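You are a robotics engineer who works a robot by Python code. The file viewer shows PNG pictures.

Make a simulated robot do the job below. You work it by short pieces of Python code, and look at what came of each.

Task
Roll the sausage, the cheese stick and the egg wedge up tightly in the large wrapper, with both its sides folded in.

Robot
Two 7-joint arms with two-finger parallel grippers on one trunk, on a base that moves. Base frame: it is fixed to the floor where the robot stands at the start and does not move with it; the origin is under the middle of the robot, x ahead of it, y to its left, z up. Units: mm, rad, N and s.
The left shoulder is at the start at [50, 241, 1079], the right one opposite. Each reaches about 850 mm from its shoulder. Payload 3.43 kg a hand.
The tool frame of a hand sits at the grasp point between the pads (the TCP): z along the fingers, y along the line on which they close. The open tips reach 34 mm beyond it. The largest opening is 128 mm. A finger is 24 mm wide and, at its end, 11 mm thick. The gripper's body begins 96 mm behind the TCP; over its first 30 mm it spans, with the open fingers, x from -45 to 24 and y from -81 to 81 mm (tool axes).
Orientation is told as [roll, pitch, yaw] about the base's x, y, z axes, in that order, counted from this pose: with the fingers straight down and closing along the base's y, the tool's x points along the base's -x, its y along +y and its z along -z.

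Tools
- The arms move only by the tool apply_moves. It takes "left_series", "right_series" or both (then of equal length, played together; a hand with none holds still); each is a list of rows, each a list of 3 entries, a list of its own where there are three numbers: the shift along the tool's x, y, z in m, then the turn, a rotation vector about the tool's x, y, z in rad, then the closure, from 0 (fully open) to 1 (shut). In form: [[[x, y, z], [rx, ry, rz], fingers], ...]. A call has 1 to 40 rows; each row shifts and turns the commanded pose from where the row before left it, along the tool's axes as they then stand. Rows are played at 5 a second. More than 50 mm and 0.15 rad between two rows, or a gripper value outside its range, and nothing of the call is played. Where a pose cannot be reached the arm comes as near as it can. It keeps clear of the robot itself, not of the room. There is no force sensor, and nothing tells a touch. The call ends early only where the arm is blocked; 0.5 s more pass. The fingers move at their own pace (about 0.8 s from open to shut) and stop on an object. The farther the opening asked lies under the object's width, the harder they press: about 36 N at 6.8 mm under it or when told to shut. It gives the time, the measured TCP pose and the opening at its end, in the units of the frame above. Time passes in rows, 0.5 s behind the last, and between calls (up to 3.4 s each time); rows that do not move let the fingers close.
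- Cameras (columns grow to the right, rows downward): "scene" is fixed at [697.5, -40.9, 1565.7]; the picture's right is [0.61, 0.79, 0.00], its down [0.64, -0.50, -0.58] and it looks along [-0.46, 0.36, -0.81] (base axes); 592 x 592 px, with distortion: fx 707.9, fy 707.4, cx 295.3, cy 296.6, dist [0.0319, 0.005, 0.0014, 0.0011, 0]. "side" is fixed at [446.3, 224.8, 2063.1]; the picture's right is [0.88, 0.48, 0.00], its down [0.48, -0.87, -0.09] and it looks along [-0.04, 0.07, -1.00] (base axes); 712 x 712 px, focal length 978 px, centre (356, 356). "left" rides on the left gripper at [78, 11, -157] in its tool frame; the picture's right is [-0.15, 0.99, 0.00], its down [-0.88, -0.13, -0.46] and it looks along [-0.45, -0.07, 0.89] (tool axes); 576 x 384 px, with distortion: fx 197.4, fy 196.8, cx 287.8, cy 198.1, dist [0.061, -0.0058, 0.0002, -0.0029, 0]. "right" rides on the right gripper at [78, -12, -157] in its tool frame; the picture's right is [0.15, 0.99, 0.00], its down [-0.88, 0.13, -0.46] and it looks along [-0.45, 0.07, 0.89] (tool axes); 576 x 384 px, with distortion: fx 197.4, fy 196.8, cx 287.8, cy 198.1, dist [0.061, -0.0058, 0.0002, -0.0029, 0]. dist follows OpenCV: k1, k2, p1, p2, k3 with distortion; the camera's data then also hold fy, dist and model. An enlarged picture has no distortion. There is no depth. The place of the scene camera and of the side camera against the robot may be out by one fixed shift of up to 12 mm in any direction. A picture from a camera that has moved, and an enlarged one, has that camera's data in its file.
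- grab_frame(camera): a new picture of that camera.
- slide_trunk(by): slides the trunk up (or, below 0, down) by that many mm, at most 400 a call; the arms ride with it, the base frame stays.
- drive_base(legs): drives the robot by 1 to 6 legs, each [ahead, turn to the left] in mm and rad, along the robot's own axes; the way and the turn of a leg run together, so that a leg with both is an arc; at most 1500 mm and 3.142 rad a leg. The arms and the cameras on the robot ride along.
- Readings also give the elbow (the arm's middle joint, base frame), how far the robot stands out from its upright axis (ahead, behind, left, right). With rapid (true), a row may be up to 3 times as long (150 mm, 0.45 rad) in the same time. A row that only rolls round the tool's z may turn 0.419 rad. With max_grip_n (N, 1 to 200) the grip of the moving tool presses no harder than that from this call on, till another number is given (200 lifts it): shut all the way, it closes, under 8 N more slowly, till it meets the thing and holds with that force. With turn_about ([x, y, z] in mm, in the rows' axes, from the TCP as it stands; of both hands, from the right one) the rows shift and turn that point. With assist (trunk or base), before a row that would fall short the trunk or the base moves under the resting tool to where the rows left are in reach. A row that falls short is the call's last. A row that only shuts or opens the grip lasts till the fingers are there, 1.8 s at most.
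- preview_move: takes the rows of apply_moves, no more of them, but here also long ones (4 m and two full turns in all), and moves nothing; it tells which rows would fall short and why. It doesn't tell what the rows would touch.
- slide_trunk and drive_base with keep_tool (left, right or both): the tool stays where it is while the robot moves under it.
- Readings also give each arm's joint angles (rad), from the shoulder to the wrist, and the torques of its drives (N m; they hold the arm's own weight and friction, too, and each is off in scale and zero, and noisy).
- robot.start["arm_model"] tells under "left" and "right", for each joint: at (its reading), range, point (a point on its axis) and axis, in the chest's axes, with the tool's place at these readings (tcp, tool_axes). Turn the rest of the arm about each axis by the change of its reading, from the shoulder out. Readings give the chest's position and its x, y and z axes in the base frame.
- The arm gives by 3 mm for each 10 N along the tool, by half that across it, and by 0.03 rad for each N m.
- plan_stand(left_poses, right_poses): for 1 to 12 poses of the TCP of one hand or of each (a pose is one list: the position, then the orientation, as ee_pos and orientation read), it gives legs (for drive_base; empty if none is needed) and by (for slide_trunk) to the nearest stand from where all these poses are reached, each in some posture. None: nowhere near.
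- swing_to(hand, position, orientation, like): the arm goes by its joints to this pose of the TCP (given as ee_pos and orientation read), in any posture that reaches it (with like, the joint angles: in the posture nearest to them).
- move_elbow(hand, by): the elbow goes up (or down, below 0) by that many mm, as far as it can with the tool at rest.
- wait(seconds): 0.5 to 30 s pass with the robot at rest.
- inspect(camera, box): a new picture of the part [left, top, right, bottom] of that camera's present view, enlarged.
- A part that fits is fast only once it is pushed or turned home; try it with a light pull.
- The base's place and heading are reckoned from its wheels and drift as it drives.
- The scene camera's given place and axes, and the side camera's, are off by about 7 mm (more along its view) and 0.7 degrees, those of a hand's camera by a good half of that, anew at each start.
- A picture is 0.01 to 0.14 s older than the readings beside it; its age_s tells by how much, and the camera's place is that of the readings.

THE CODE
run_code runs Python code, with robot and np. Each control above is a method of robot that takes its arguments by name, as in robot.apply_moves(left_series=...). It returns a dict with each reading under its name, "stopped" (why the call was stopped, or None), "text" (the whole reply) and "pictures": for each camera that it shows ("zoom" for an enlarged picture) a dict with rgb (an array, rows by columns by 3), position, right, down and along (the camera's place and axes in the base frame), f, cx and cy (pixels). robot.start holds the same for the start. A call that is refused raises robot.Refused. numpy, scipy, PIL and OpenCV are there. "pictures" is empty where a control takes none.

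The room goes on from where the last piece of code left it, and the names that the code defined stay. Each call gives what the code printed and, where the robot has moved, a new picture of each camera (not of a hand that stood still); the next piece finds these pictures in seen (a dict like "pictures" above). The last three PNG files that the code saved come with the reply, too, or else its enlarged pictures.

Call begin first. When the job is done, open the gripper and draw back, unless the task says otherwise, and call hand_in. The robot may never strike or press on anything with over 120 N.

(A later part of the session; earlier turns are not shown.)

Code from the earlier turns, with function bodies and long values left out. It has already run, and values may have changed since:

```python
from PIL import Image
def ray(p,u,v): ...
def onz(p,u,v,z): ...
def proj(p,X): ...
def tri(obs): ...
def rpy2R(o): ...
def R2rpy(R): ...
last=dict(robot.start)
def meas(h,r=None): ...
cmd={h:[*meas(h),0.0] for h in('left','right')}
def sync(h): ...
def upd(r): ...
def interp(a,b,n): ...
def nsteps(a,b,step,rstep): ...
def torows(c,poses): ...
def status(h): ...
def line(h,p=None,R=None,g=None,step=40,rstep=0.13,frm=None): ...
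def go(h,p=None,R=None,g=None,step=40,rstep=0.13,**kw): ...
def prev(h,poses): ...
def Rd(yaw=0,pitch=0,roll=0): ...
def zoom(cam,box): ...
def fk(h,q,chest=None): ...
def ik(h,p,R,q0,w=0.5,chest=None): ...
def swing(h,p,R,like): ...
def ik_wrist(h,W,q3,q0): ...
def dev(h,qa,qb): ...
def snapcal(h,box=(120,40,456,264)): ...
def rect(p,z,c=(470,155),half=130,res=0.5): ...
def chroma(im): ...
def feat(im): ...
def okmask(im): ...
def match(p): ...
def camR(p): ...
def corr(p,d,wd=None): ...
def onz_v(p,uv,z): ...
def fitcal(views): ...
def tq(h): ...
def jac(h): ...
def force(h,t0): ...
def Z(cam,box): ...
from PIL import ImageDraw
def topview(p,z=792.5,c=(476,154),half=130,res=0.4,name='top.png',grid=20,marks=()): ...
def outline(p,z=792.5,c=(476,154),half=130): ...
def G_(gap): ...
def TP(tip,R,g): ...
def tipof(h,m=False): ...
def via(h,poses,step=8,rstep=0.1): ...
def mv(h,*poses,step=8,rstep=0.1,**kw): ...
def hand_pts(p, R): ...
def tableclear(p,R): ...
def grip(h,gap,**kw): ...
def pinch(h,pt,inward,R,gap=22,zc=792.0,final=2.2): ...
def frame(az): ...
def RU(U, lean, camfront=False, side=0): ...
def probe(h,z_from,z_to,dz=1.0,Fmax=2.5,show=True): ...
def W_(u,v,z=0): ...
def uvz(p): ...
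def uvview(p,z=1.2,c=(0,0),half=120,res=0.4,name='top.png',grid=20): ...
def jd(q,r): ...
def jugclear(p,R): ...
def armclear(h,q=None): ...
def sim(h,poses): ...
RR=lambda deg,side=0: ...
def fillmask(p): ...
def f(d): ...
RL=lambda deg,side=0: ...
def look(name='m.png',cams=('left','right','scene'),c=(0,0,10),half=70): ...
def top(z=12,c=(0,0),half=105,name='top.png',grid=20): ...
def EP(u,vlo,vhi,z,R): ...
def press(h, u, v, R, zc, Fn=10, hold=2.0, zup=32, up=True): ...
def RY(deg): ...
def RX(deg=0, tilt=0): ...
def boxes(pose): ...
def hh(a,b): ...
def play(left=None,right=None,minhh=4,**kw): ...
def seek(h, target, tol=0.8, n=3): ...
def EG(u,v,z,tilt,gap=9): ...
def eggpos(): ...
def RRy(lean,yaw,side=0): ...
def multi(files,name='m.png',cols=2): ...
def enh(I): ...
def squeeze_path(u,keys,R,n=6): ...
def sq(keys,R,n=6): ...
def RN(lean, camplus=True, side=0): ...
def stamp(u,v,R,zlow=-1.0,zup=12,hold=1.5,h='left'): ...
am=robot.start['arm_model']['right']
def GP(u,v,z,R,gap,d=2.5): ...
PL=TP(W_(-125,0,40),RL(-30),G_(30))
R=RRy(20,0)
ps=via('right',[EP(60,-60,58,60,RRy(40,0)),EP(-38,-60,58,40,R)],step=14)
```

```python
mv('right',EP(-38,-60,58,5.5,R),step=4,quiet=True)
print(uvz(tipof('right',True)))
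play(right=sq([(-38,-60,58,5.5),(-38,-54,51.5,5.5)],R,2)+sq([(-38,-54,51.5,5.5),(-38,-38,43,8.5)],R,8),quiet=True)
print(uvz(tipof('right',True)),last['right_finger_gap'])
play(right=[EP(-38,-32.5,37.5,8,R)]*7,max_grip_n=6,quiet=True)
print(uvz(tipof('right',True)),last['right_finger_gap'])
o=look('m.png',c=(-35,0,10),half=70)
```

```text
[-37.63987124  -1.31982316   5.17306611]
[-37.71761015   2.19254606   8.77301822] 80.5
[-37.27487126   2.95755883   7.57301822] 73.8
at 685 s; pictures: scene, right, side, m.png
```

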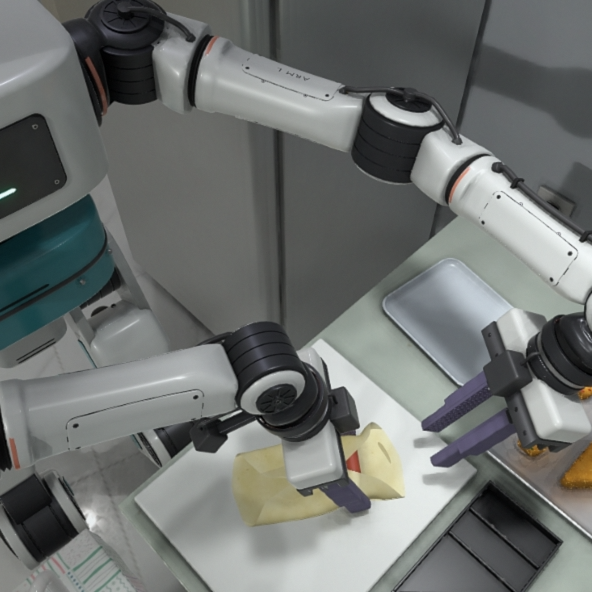

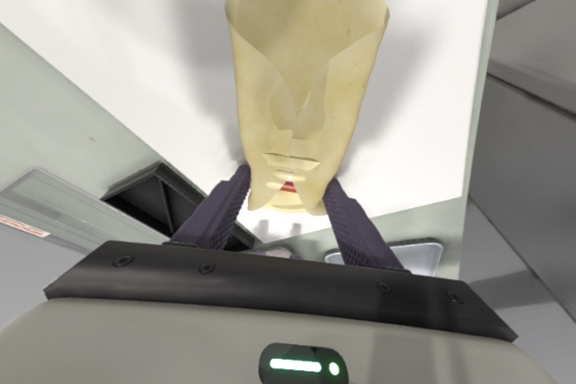

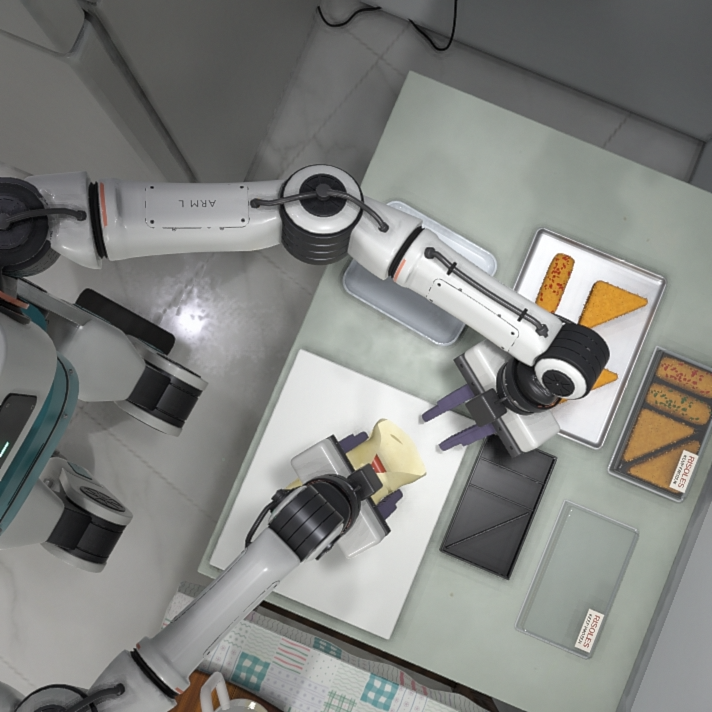

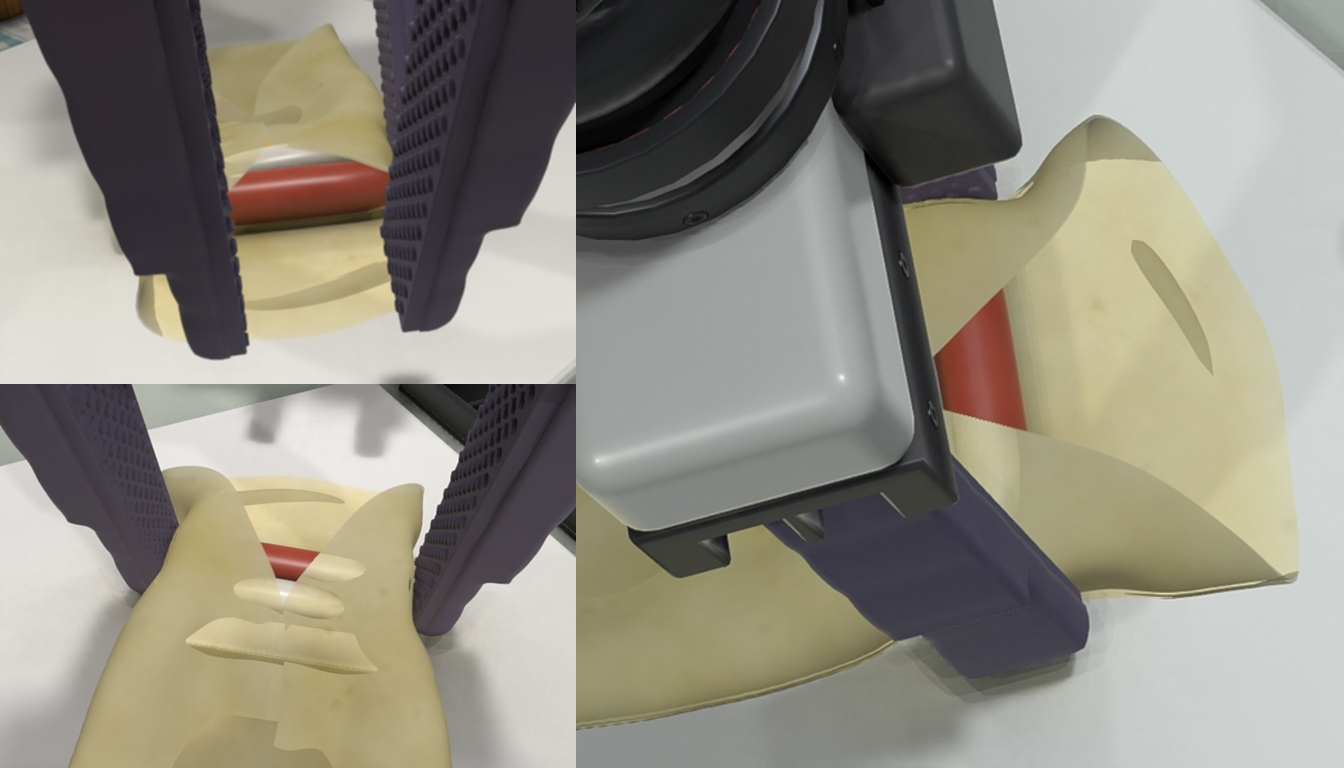

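```python
gR=70
keys=[GP(-37.2+du,2.5,10.2+dz,RRy(l,0),gR) for l,du,dz in ((28,0.8,3),(38,2,6),(48,3.8,8.5),(57,6,10.5))]
ps=via('right',keys,step=2,rstep=0.05)
print(sim('right',ps),[round(jugclear(p[0],p[1])) for p in keys])
play(right=ps,quiet=True)
print(uvz(tipof('right',True)),last['right_finger_gap'])
top(z=20,c=(-30,0),half=90,name='top.png')
o=look('m.png',c=(-45,0,20),half=70)
```

```text
(14, array([ 1.39,  0.21, -1.76,  1.7 , -2.57,  0.58, -2.16]), 0.0, array([ 351., -288., 1022.])) [128, 107, 73, 52]
[-33.99749413   1.72167673  18.30218502] 73.7
at 688 s; pictures: scene, right, side, top.png, m.png
```

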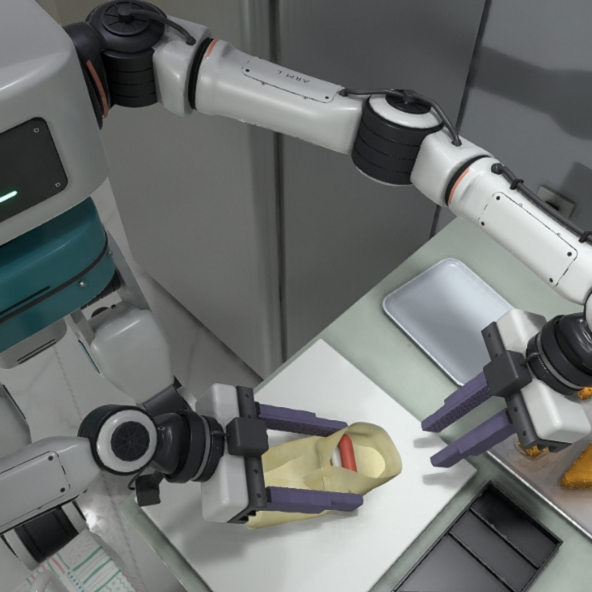

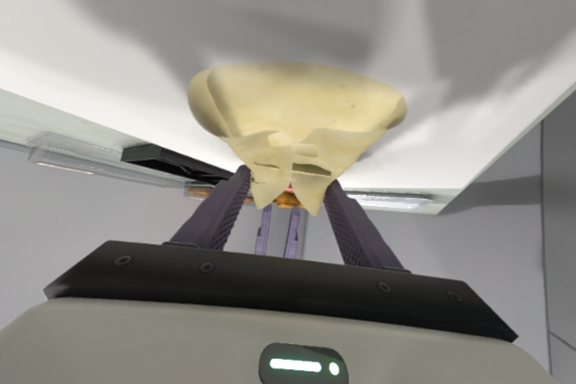

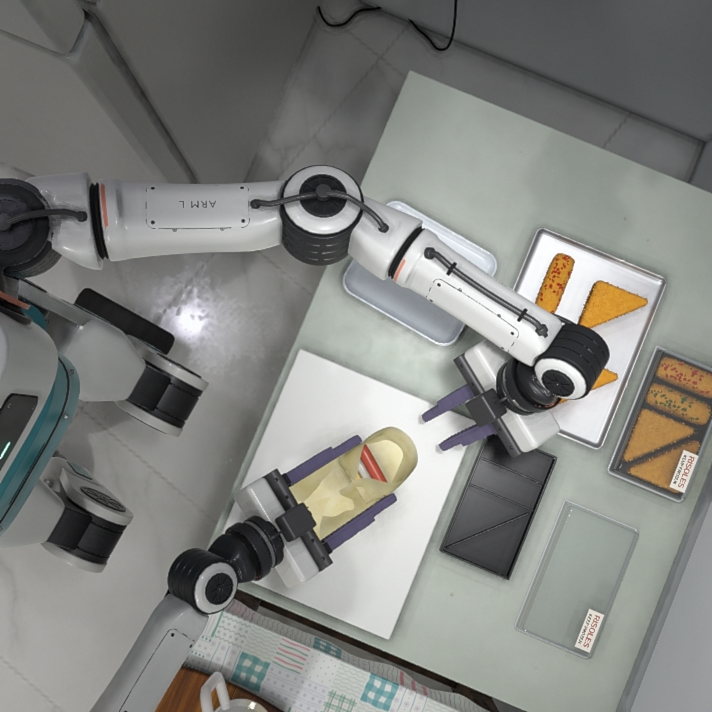

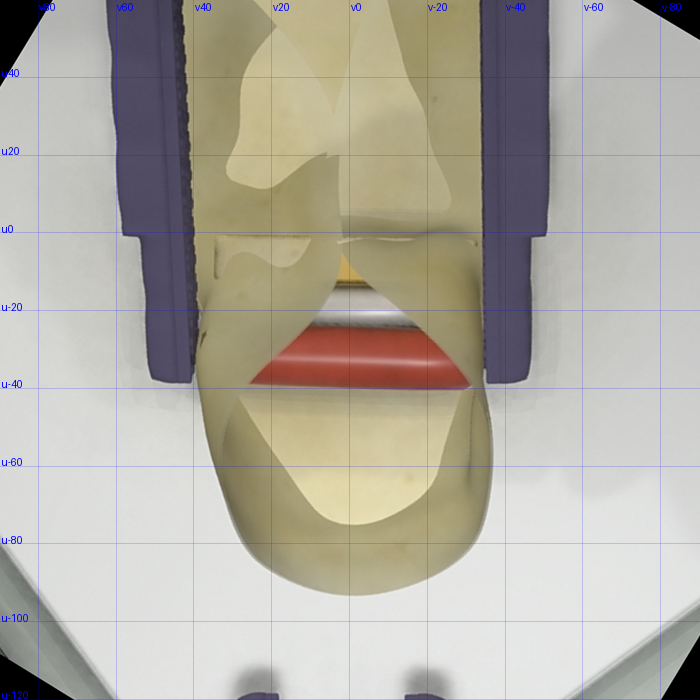

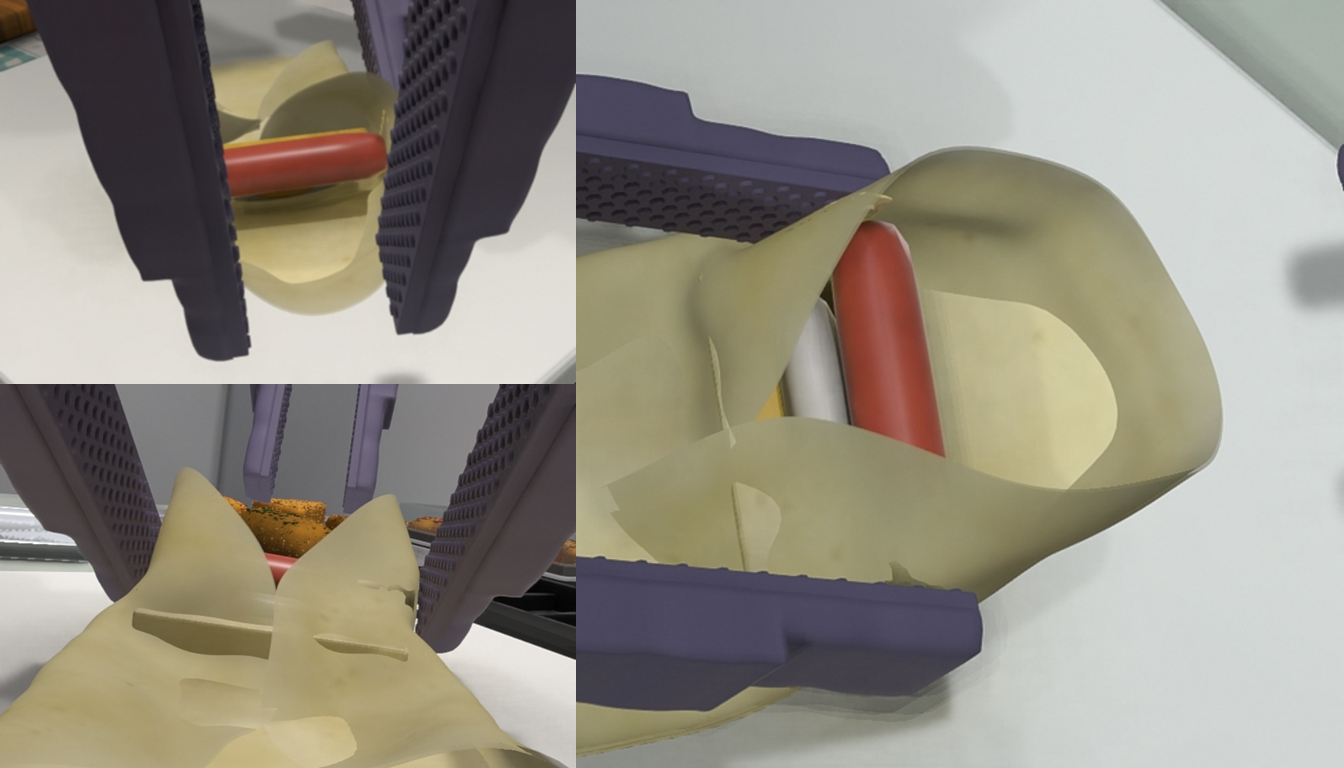

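```python
mv('left',TP(W_(-125,0,25),RL(-33),G_(100)),step=10,quiet=True)
o=look('m.png',cams=('left','scene'),c=(-70,0,10),half=55)
oo=o
pl=o['left'];ps_=o['scene']
sd=Z('side',[340,400,460,520])
Image.fromarray(sd['rgb']).save('sd.png')
# guide marks: candidate rim points at several heights along the side-camera ray
P=W_(-93,0,20);ray=P-np.array(sd['position']);ray/=ray[2]
I=Image.fromarray(ps_['rgb']);d=ImageDraw.Draw(I)
J=Image.fromarray(pl['rgb']);dj=ImageDraw.Draw(J)
for z in (0,5,10,15,20,25,30):
    Q=P+ray*(z-20)
    for im,dd,p in((I,d,ps_),(J,dj,pl)):
        x,y=proj(p,Q)[0];dd.ellipse([x-2,y-2,x+2,y+2],fill='blue');dd.text((x+4,y-4),str(z),fill='blue')
I.save('a.png');J.save('b.png');multi(['a.png','b.png'],'m2.png')
```

```text
at 689 s; pictures: scene, left, side, m.png, sd.png, m2.png
```

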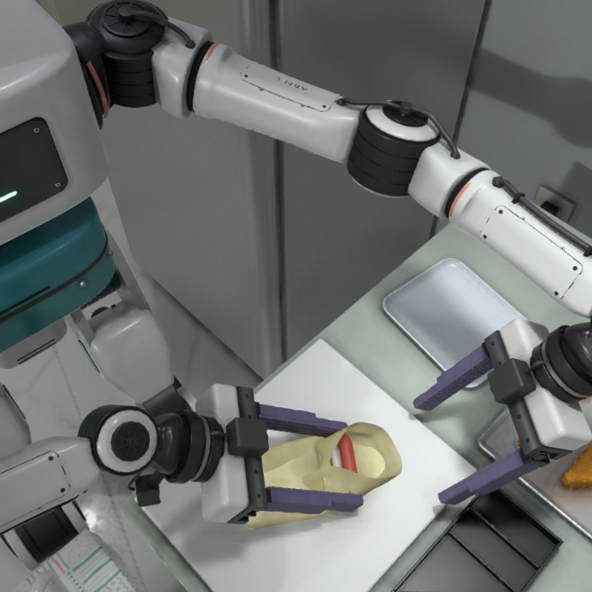

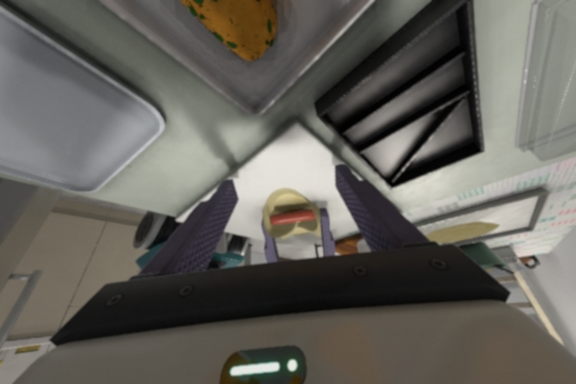

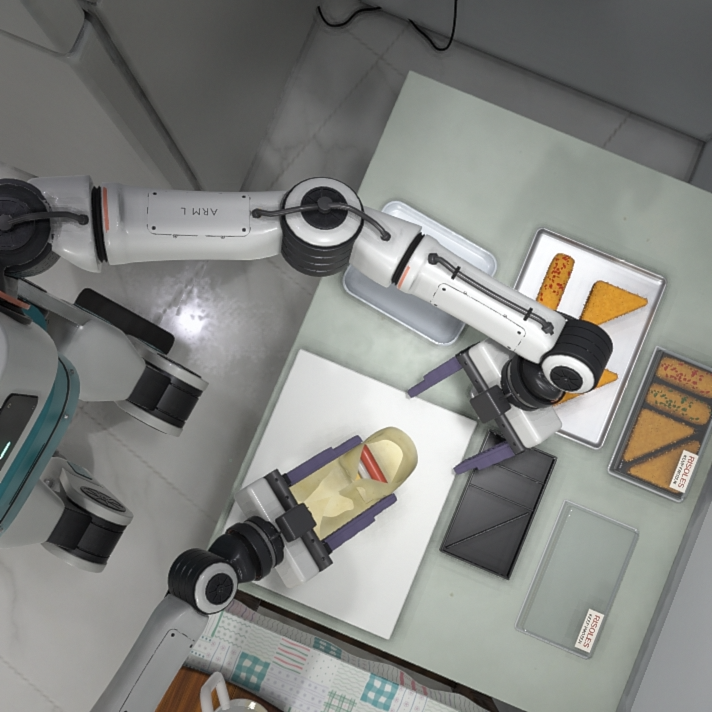

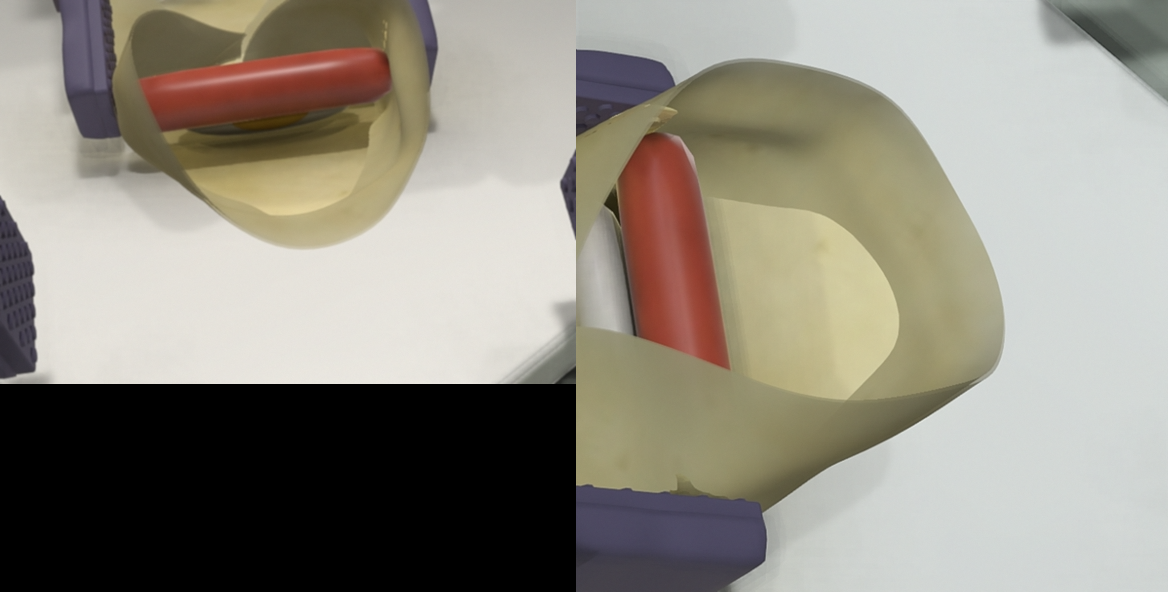

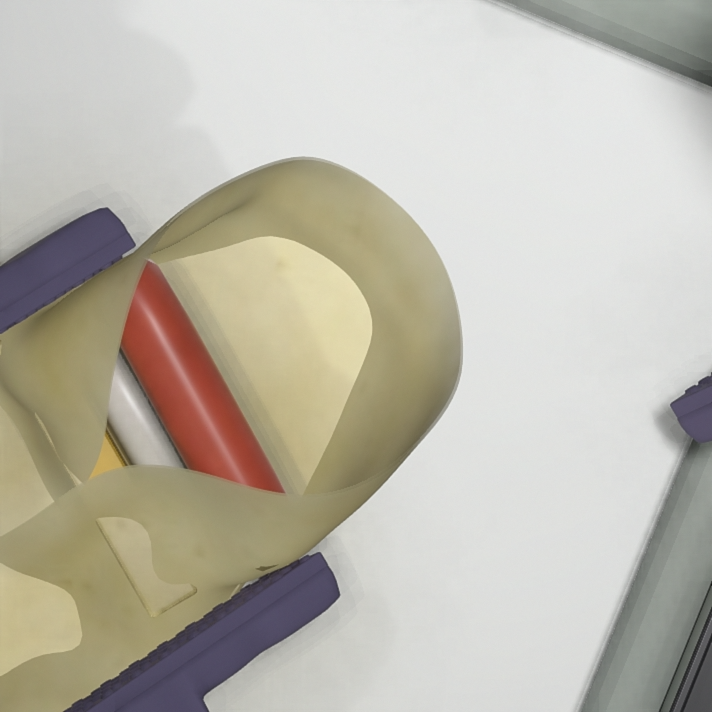

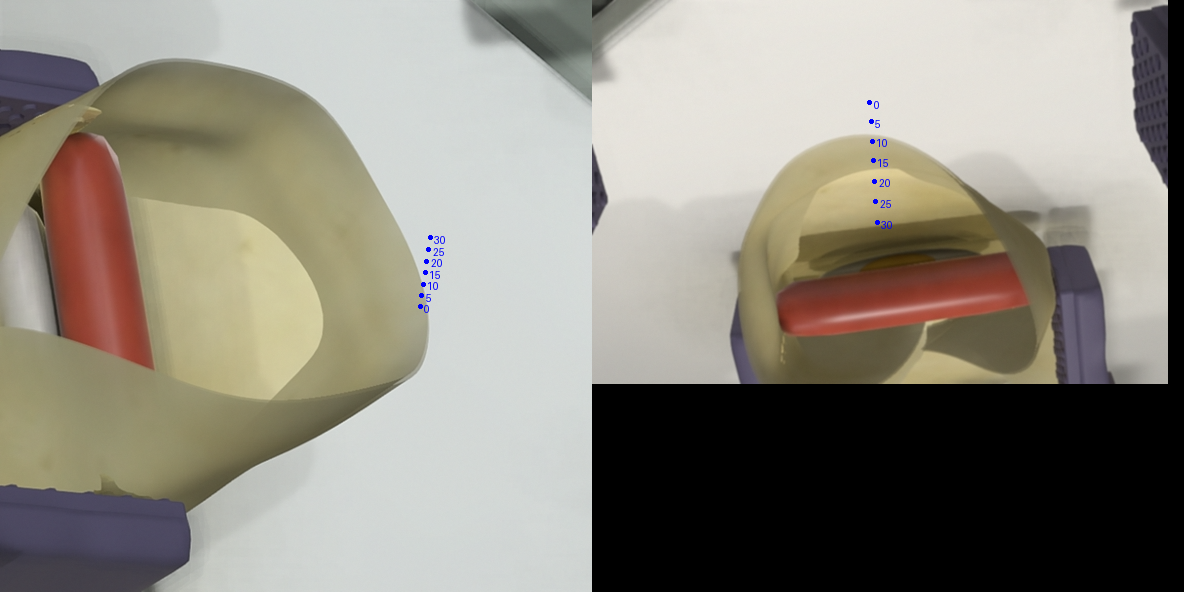

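```python
keys=[GP(-30,2.5,25,RRy(57,0),gR),GP(-25,2.5,31,RRy(57,0),gR)]
ps=via('right',keys,step=2,rstep=0.05)
play(right=ps,quiet=True)
print(uvz(tipof('right',True)),last['right_finger_gap'])
top(z=20,c=(-30,0),half=90,name='top.png')
o=look('m.png',c=(-45,0,20),half=65)
```

```text
[-26.01570106   3.0968056   28.50218502] 73.7
at 691 s; pictures: scene, right, side, top.png, m.png
```

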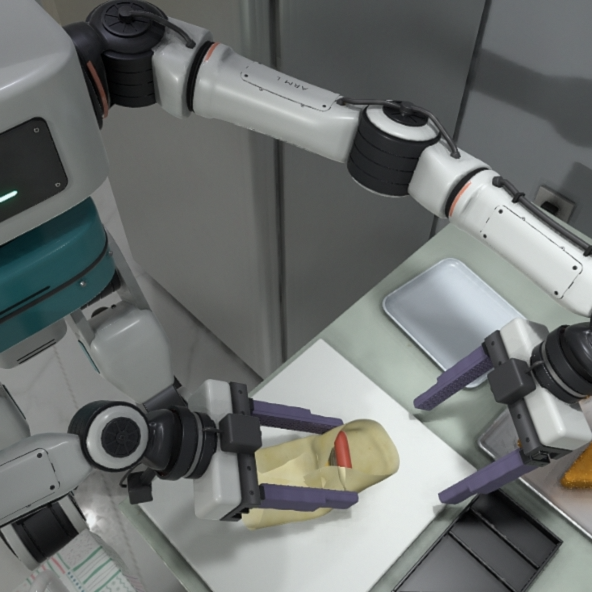

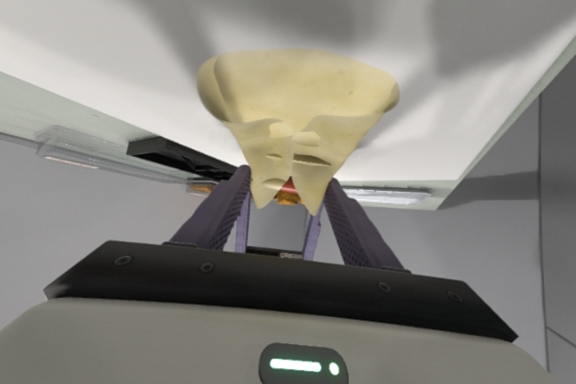

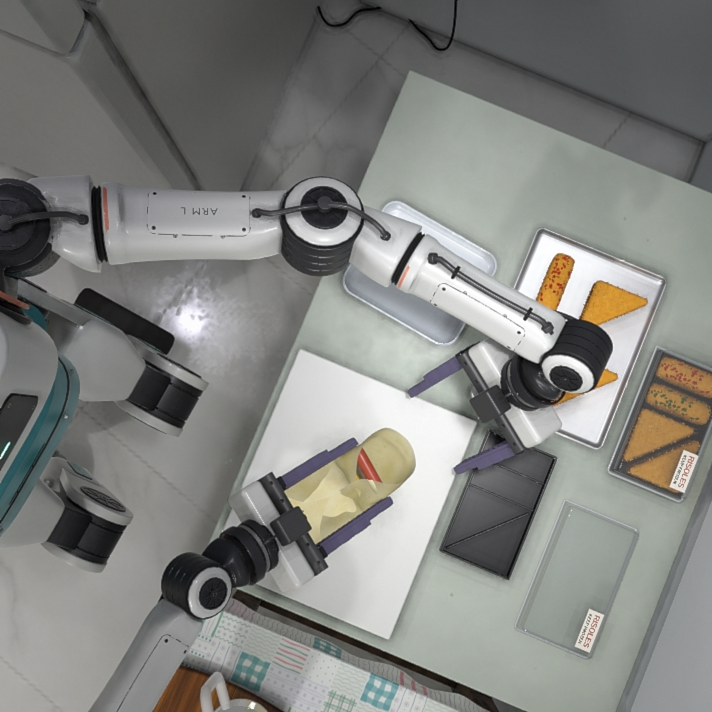

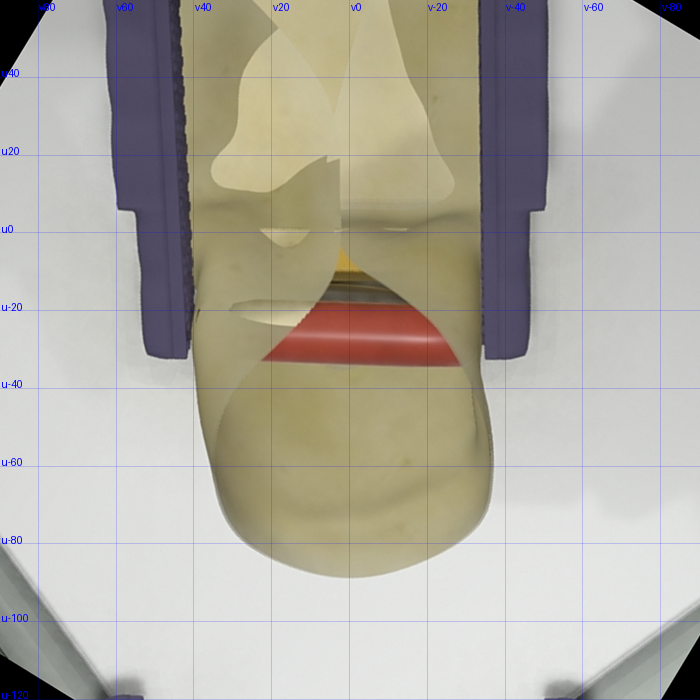

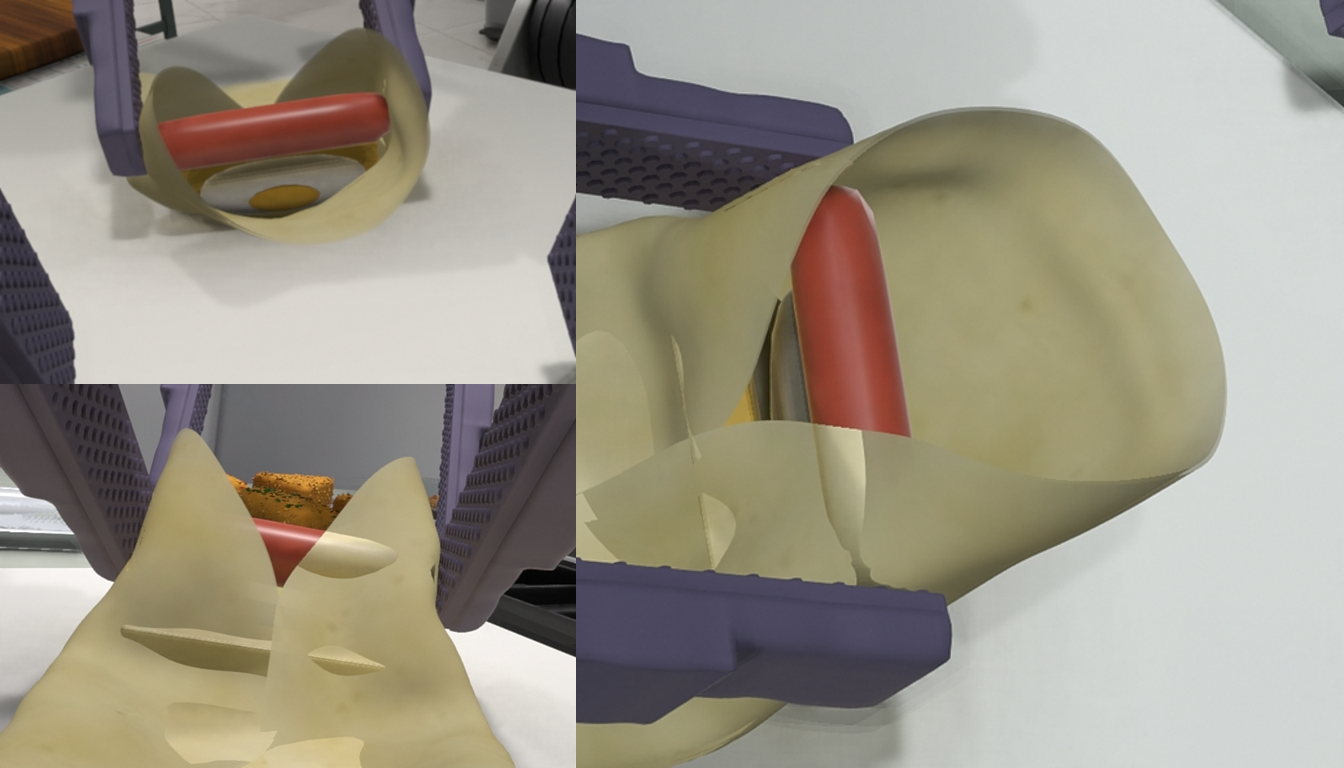

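```python
gl=G_(24)
mv('left',TP(W_(-120,2,22),RL(-36),gl),step=8,quiet=True);grip('left',24)
ps=via('left',[TP(W_(-108,2,11.5),RL(-42),gl),TP(W_(-85,2,12),RL(-47),gl),TP(W_(-66,2,12.5),RL(-47),gl)],step=3.5)
print(sim('left',ps))
play(left=ps,quiet=True)
print(uvz(tipof('left',True)))
top(z=25,c=(-30,0),half=80,name='top.png')
o=look('m.png',c=(-40,0,25),half=65)
```

```text
left gap 24.3
(418, array([ 1.26,  0.58, -1.11,  0.69,  1.94, -1.89, -1.92]), 0.0, array([ 310.,  396., 1003.]))
[-67.64462058   1.79380828  10.0052406 ]
at 696 s; pictures: scene, left, side, top.png, m.png
```

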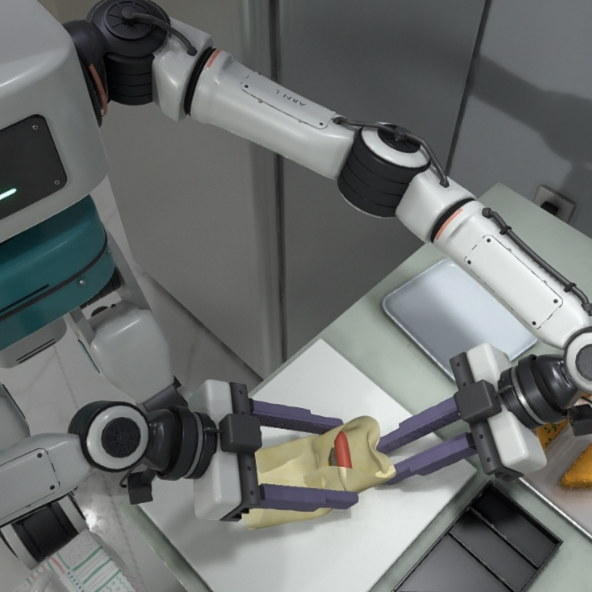

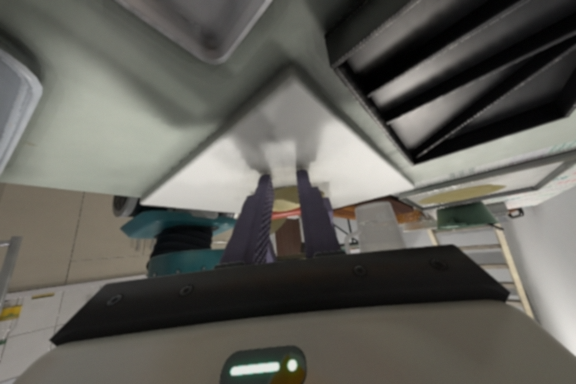

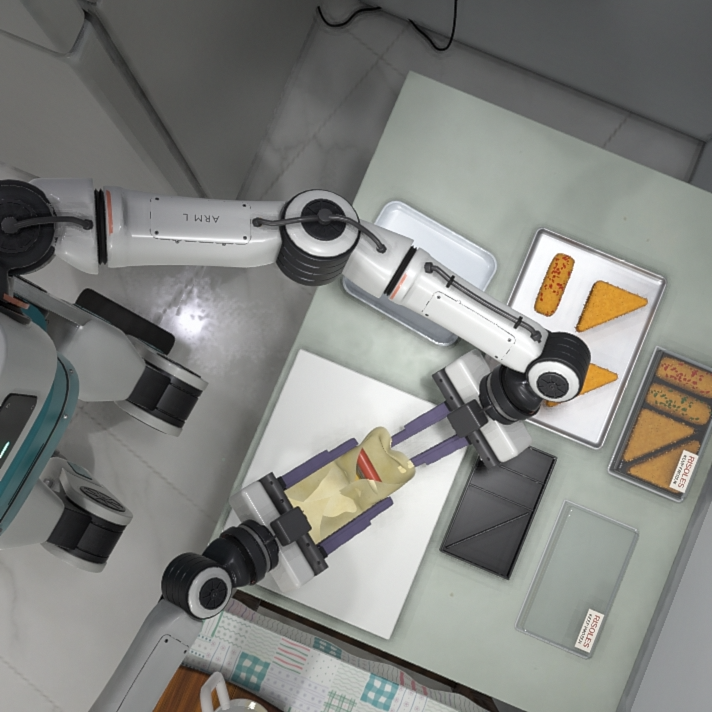

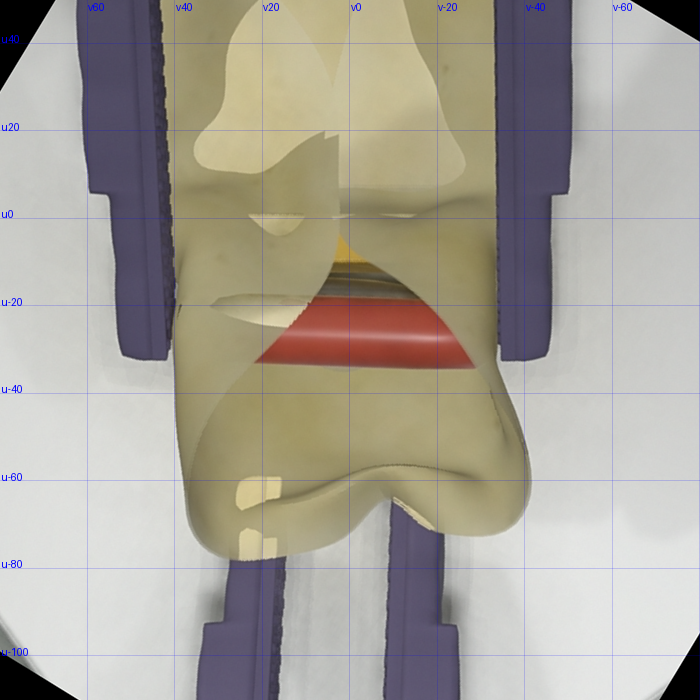

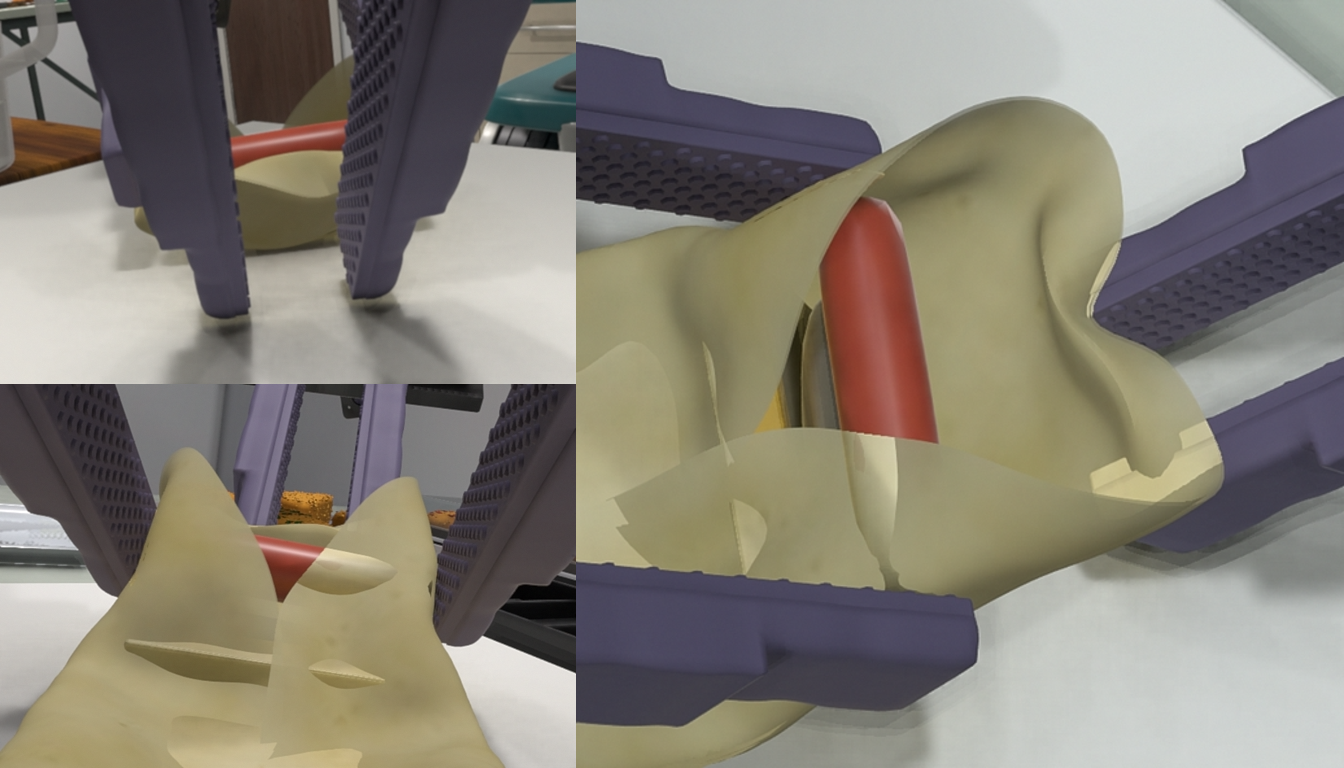

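```python
mv('left',TP(W_(-67,2,22),RL(-47),gl),TP(W_(-63,2,31),RL(-47),gl),step=2.5,quiet=True)
print(uvz(tipof('left',True)))
top(z=35,c=(-30,0),half=80,name='top.png')
o=look('m.png',c=(-40,0,30),half=65)
```

```text
[-64.75959176   3.06539715  30.00533377]
at 698 s; pictures: scene, left, side, top.png, m.png
```

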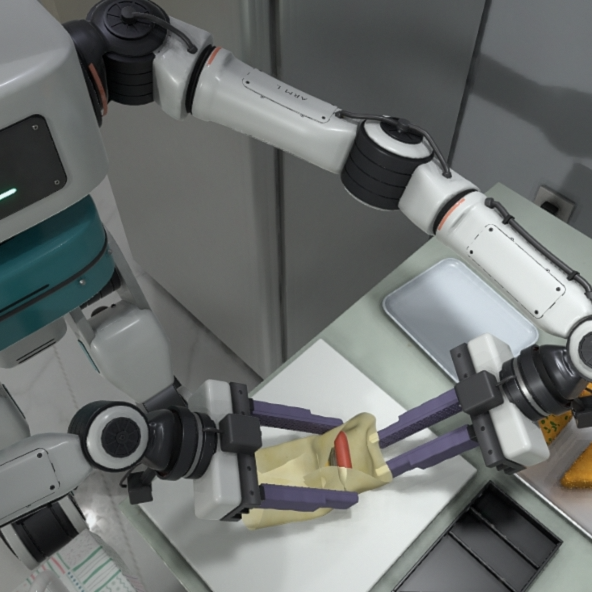

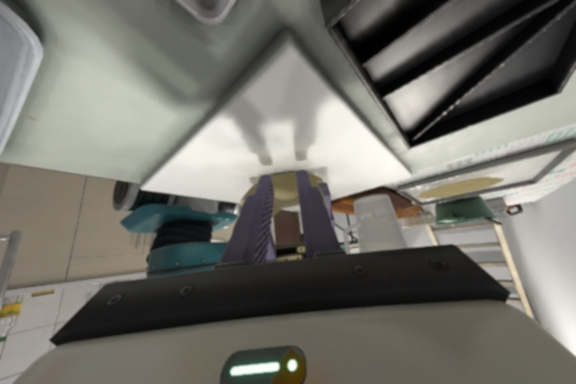

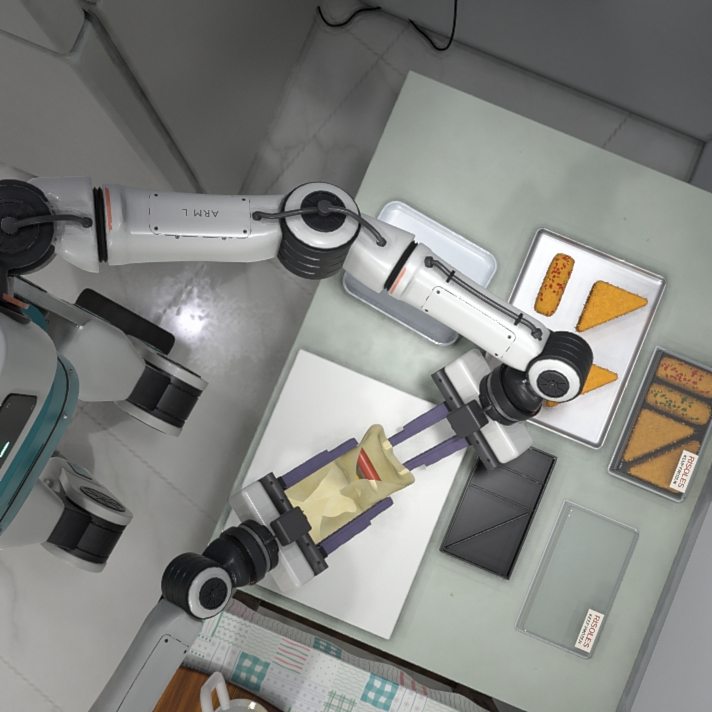

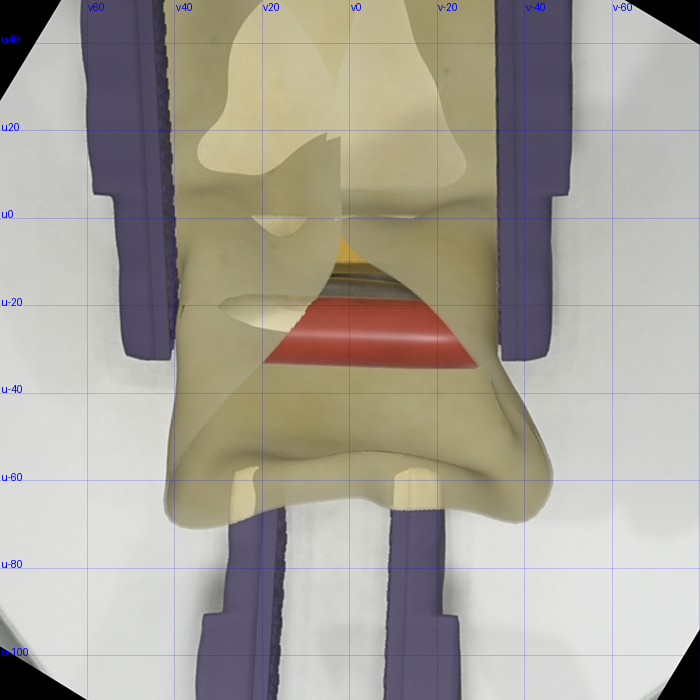

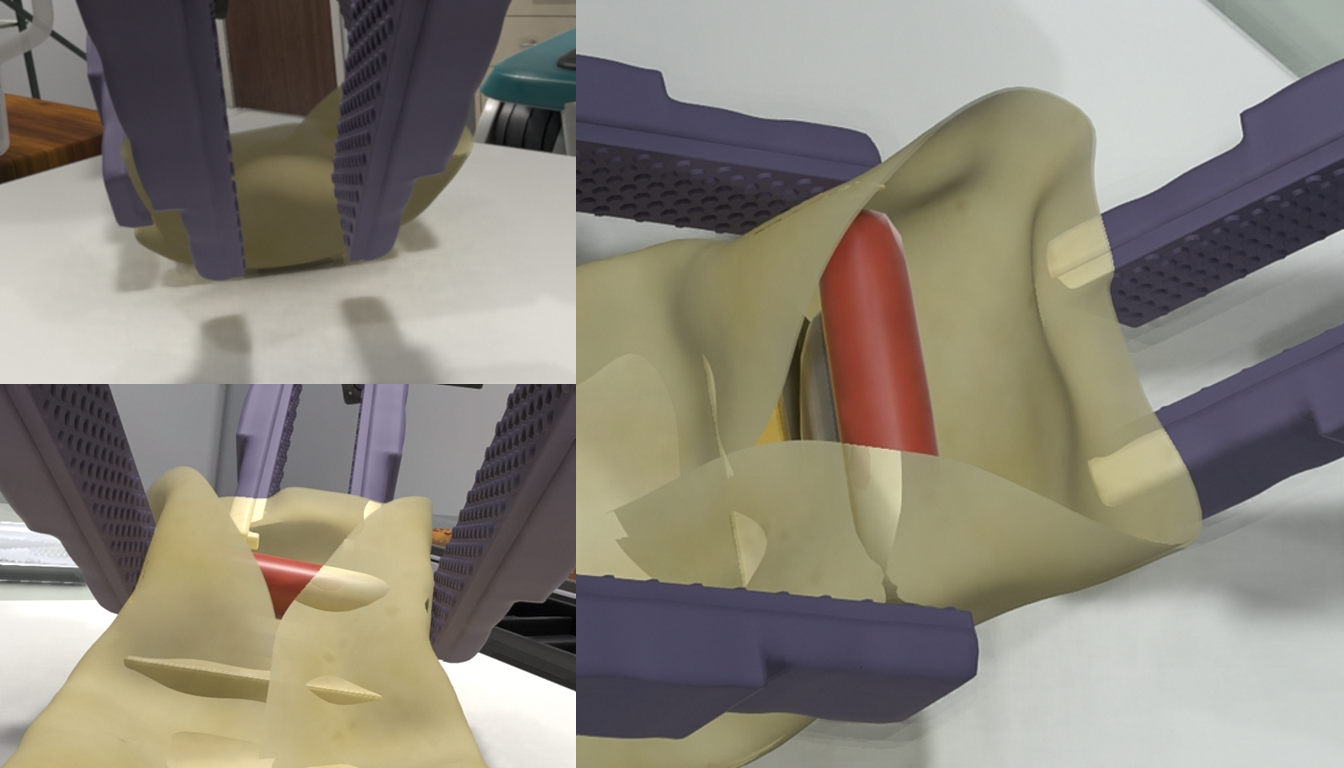

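```python
def CP(cu,cz,lean,v=2,g=None):
    # left pose from the place of the fingertip's leading (upper) corner
    a=np.radians(-lean)
    return TP(W_(cu-12*np.cos(a)+1.5,v,cz-12*np.sin(a)+1.0),RL(lean),gl if g is None else g)
def both(L,Rr,n,**kw):
    def path(h,keys):
        out=[];a=cmd[h];per=max(1,n//len(keys))
        for b in keys:
            seg=interp(a,b,per);ta=a[0]+34*a[1][:,2];tb=b[0]+34*b[1][:,2]
            out+=[(ta+(tb-ta)*(i+1)/per-34*s[1][:,2],s[1],s[2]) for i,s in enumerate(seg)];a=b
        return out
    return play(left=path('left',L),right=path('right',Rr),**kw)
both([CP(-50,43,-47),CP(-43,46.5,-47),CP(-31,49.5,-47)],[GP(-22,2.5,30.5,RRy(57,0),gR),GP(-19,2.5,30,RRy(57,0),gR),GP(-15,2.5,28,RRy(57,0),gR)],15,quiet=True,minhh=2)
print(uvz(tipof('left',True)),uvz(tipof('right',True)),last['right_finger_gap'])
top(z=35,c=(-20,0),half=70,name='top.png')
o=look('m.png',c=(-22,0,28),half=60)
```

```text
[-40.53664417   2.52821068  41.35481908] [-16.79730545   2.53007604  25.20218502] 73.8
at 701 s; pictures: scene, right, left, side, top.png, m.png
```

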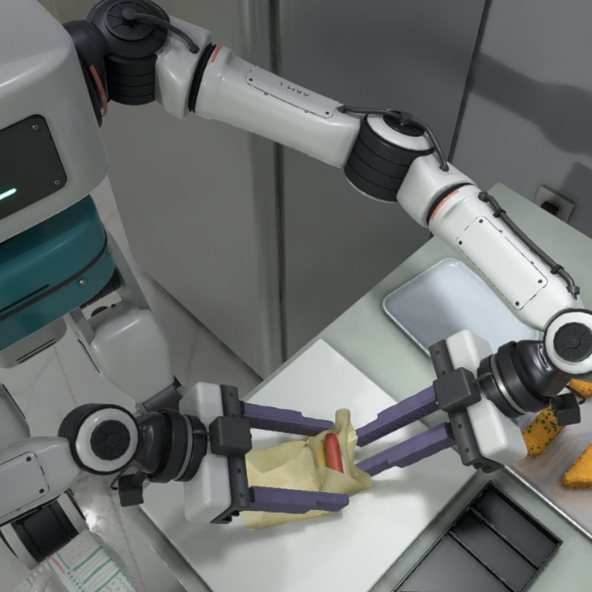

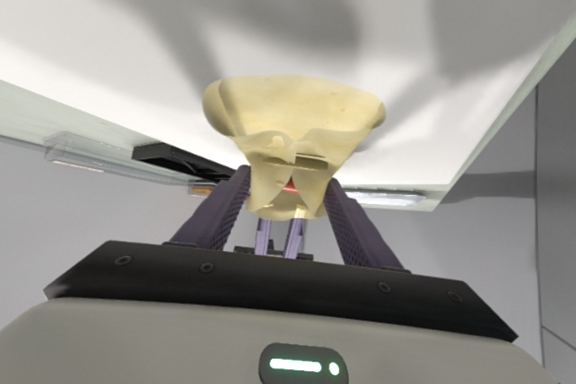

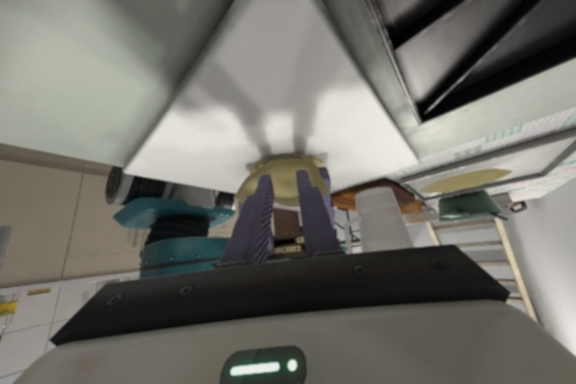

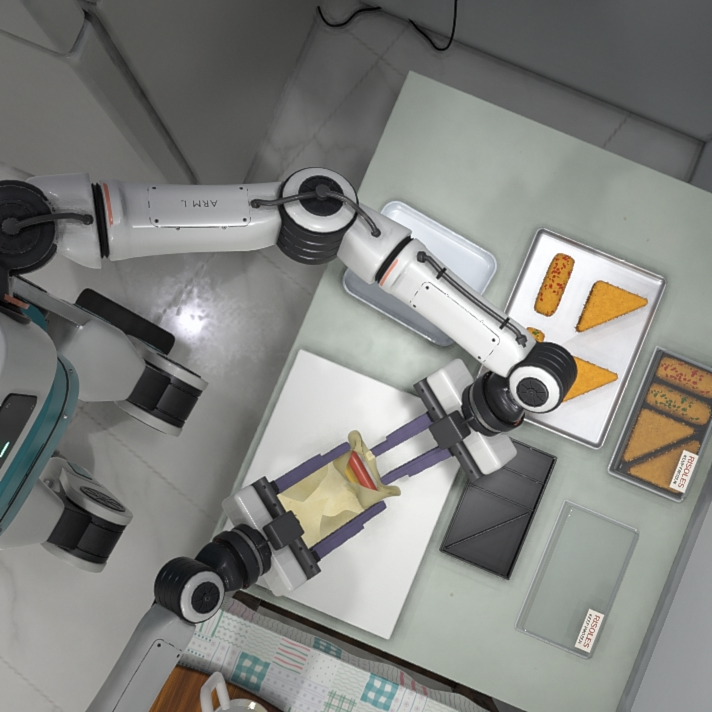

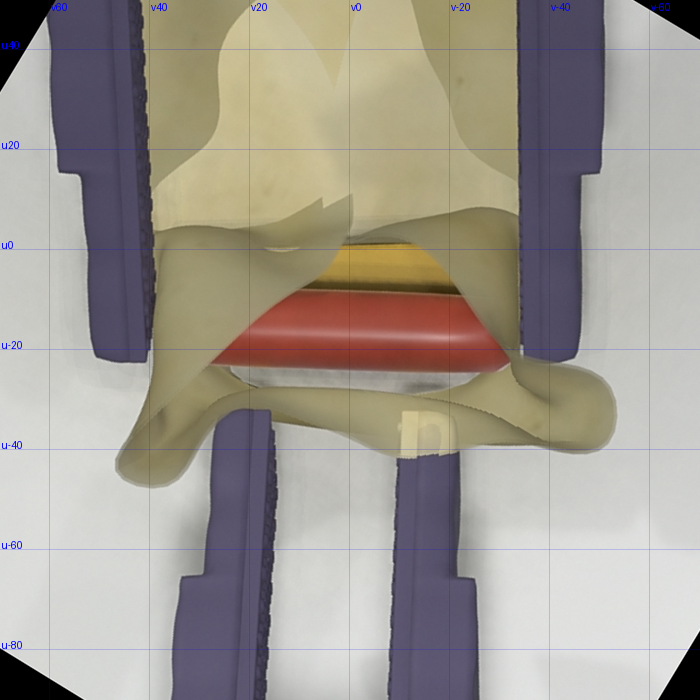

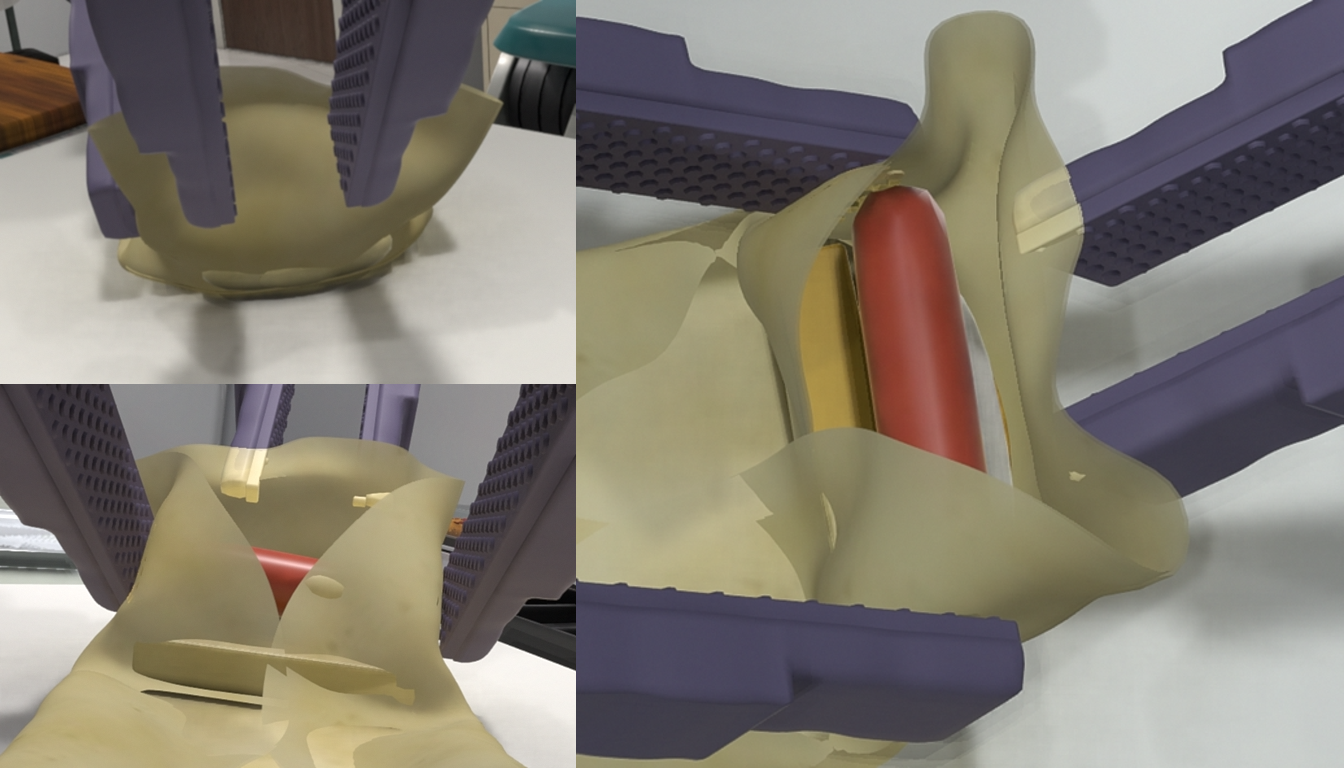

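```python
both([CP(-23,48.5,-47),CP(-15,46,-46),CP(-7,42,-44)],[GP(-13,2.5,27,RRy(57,0),gR),GP(-11,2.5,25.5,RRy(57,0),gR),GP(-9,2.5,24.5,RRy(57,0),gR)],15,quiet=True,minhh=1)
print(uvz(tipof('left',True)),uvz(tipof('right',True)),last['right_finger_gap'])
top(z=35,c=(-10,0),half=70,name='top.png')
o=look('m.png',c=(-12,0,25),half=60)
```

```text
[-15.49787227   0.58660668  34.24946586] [-11.18718548   1.72071789  23.15914414] 73.7
at 705 s; pictures: scene, right, left, side, top.png, m.png
```

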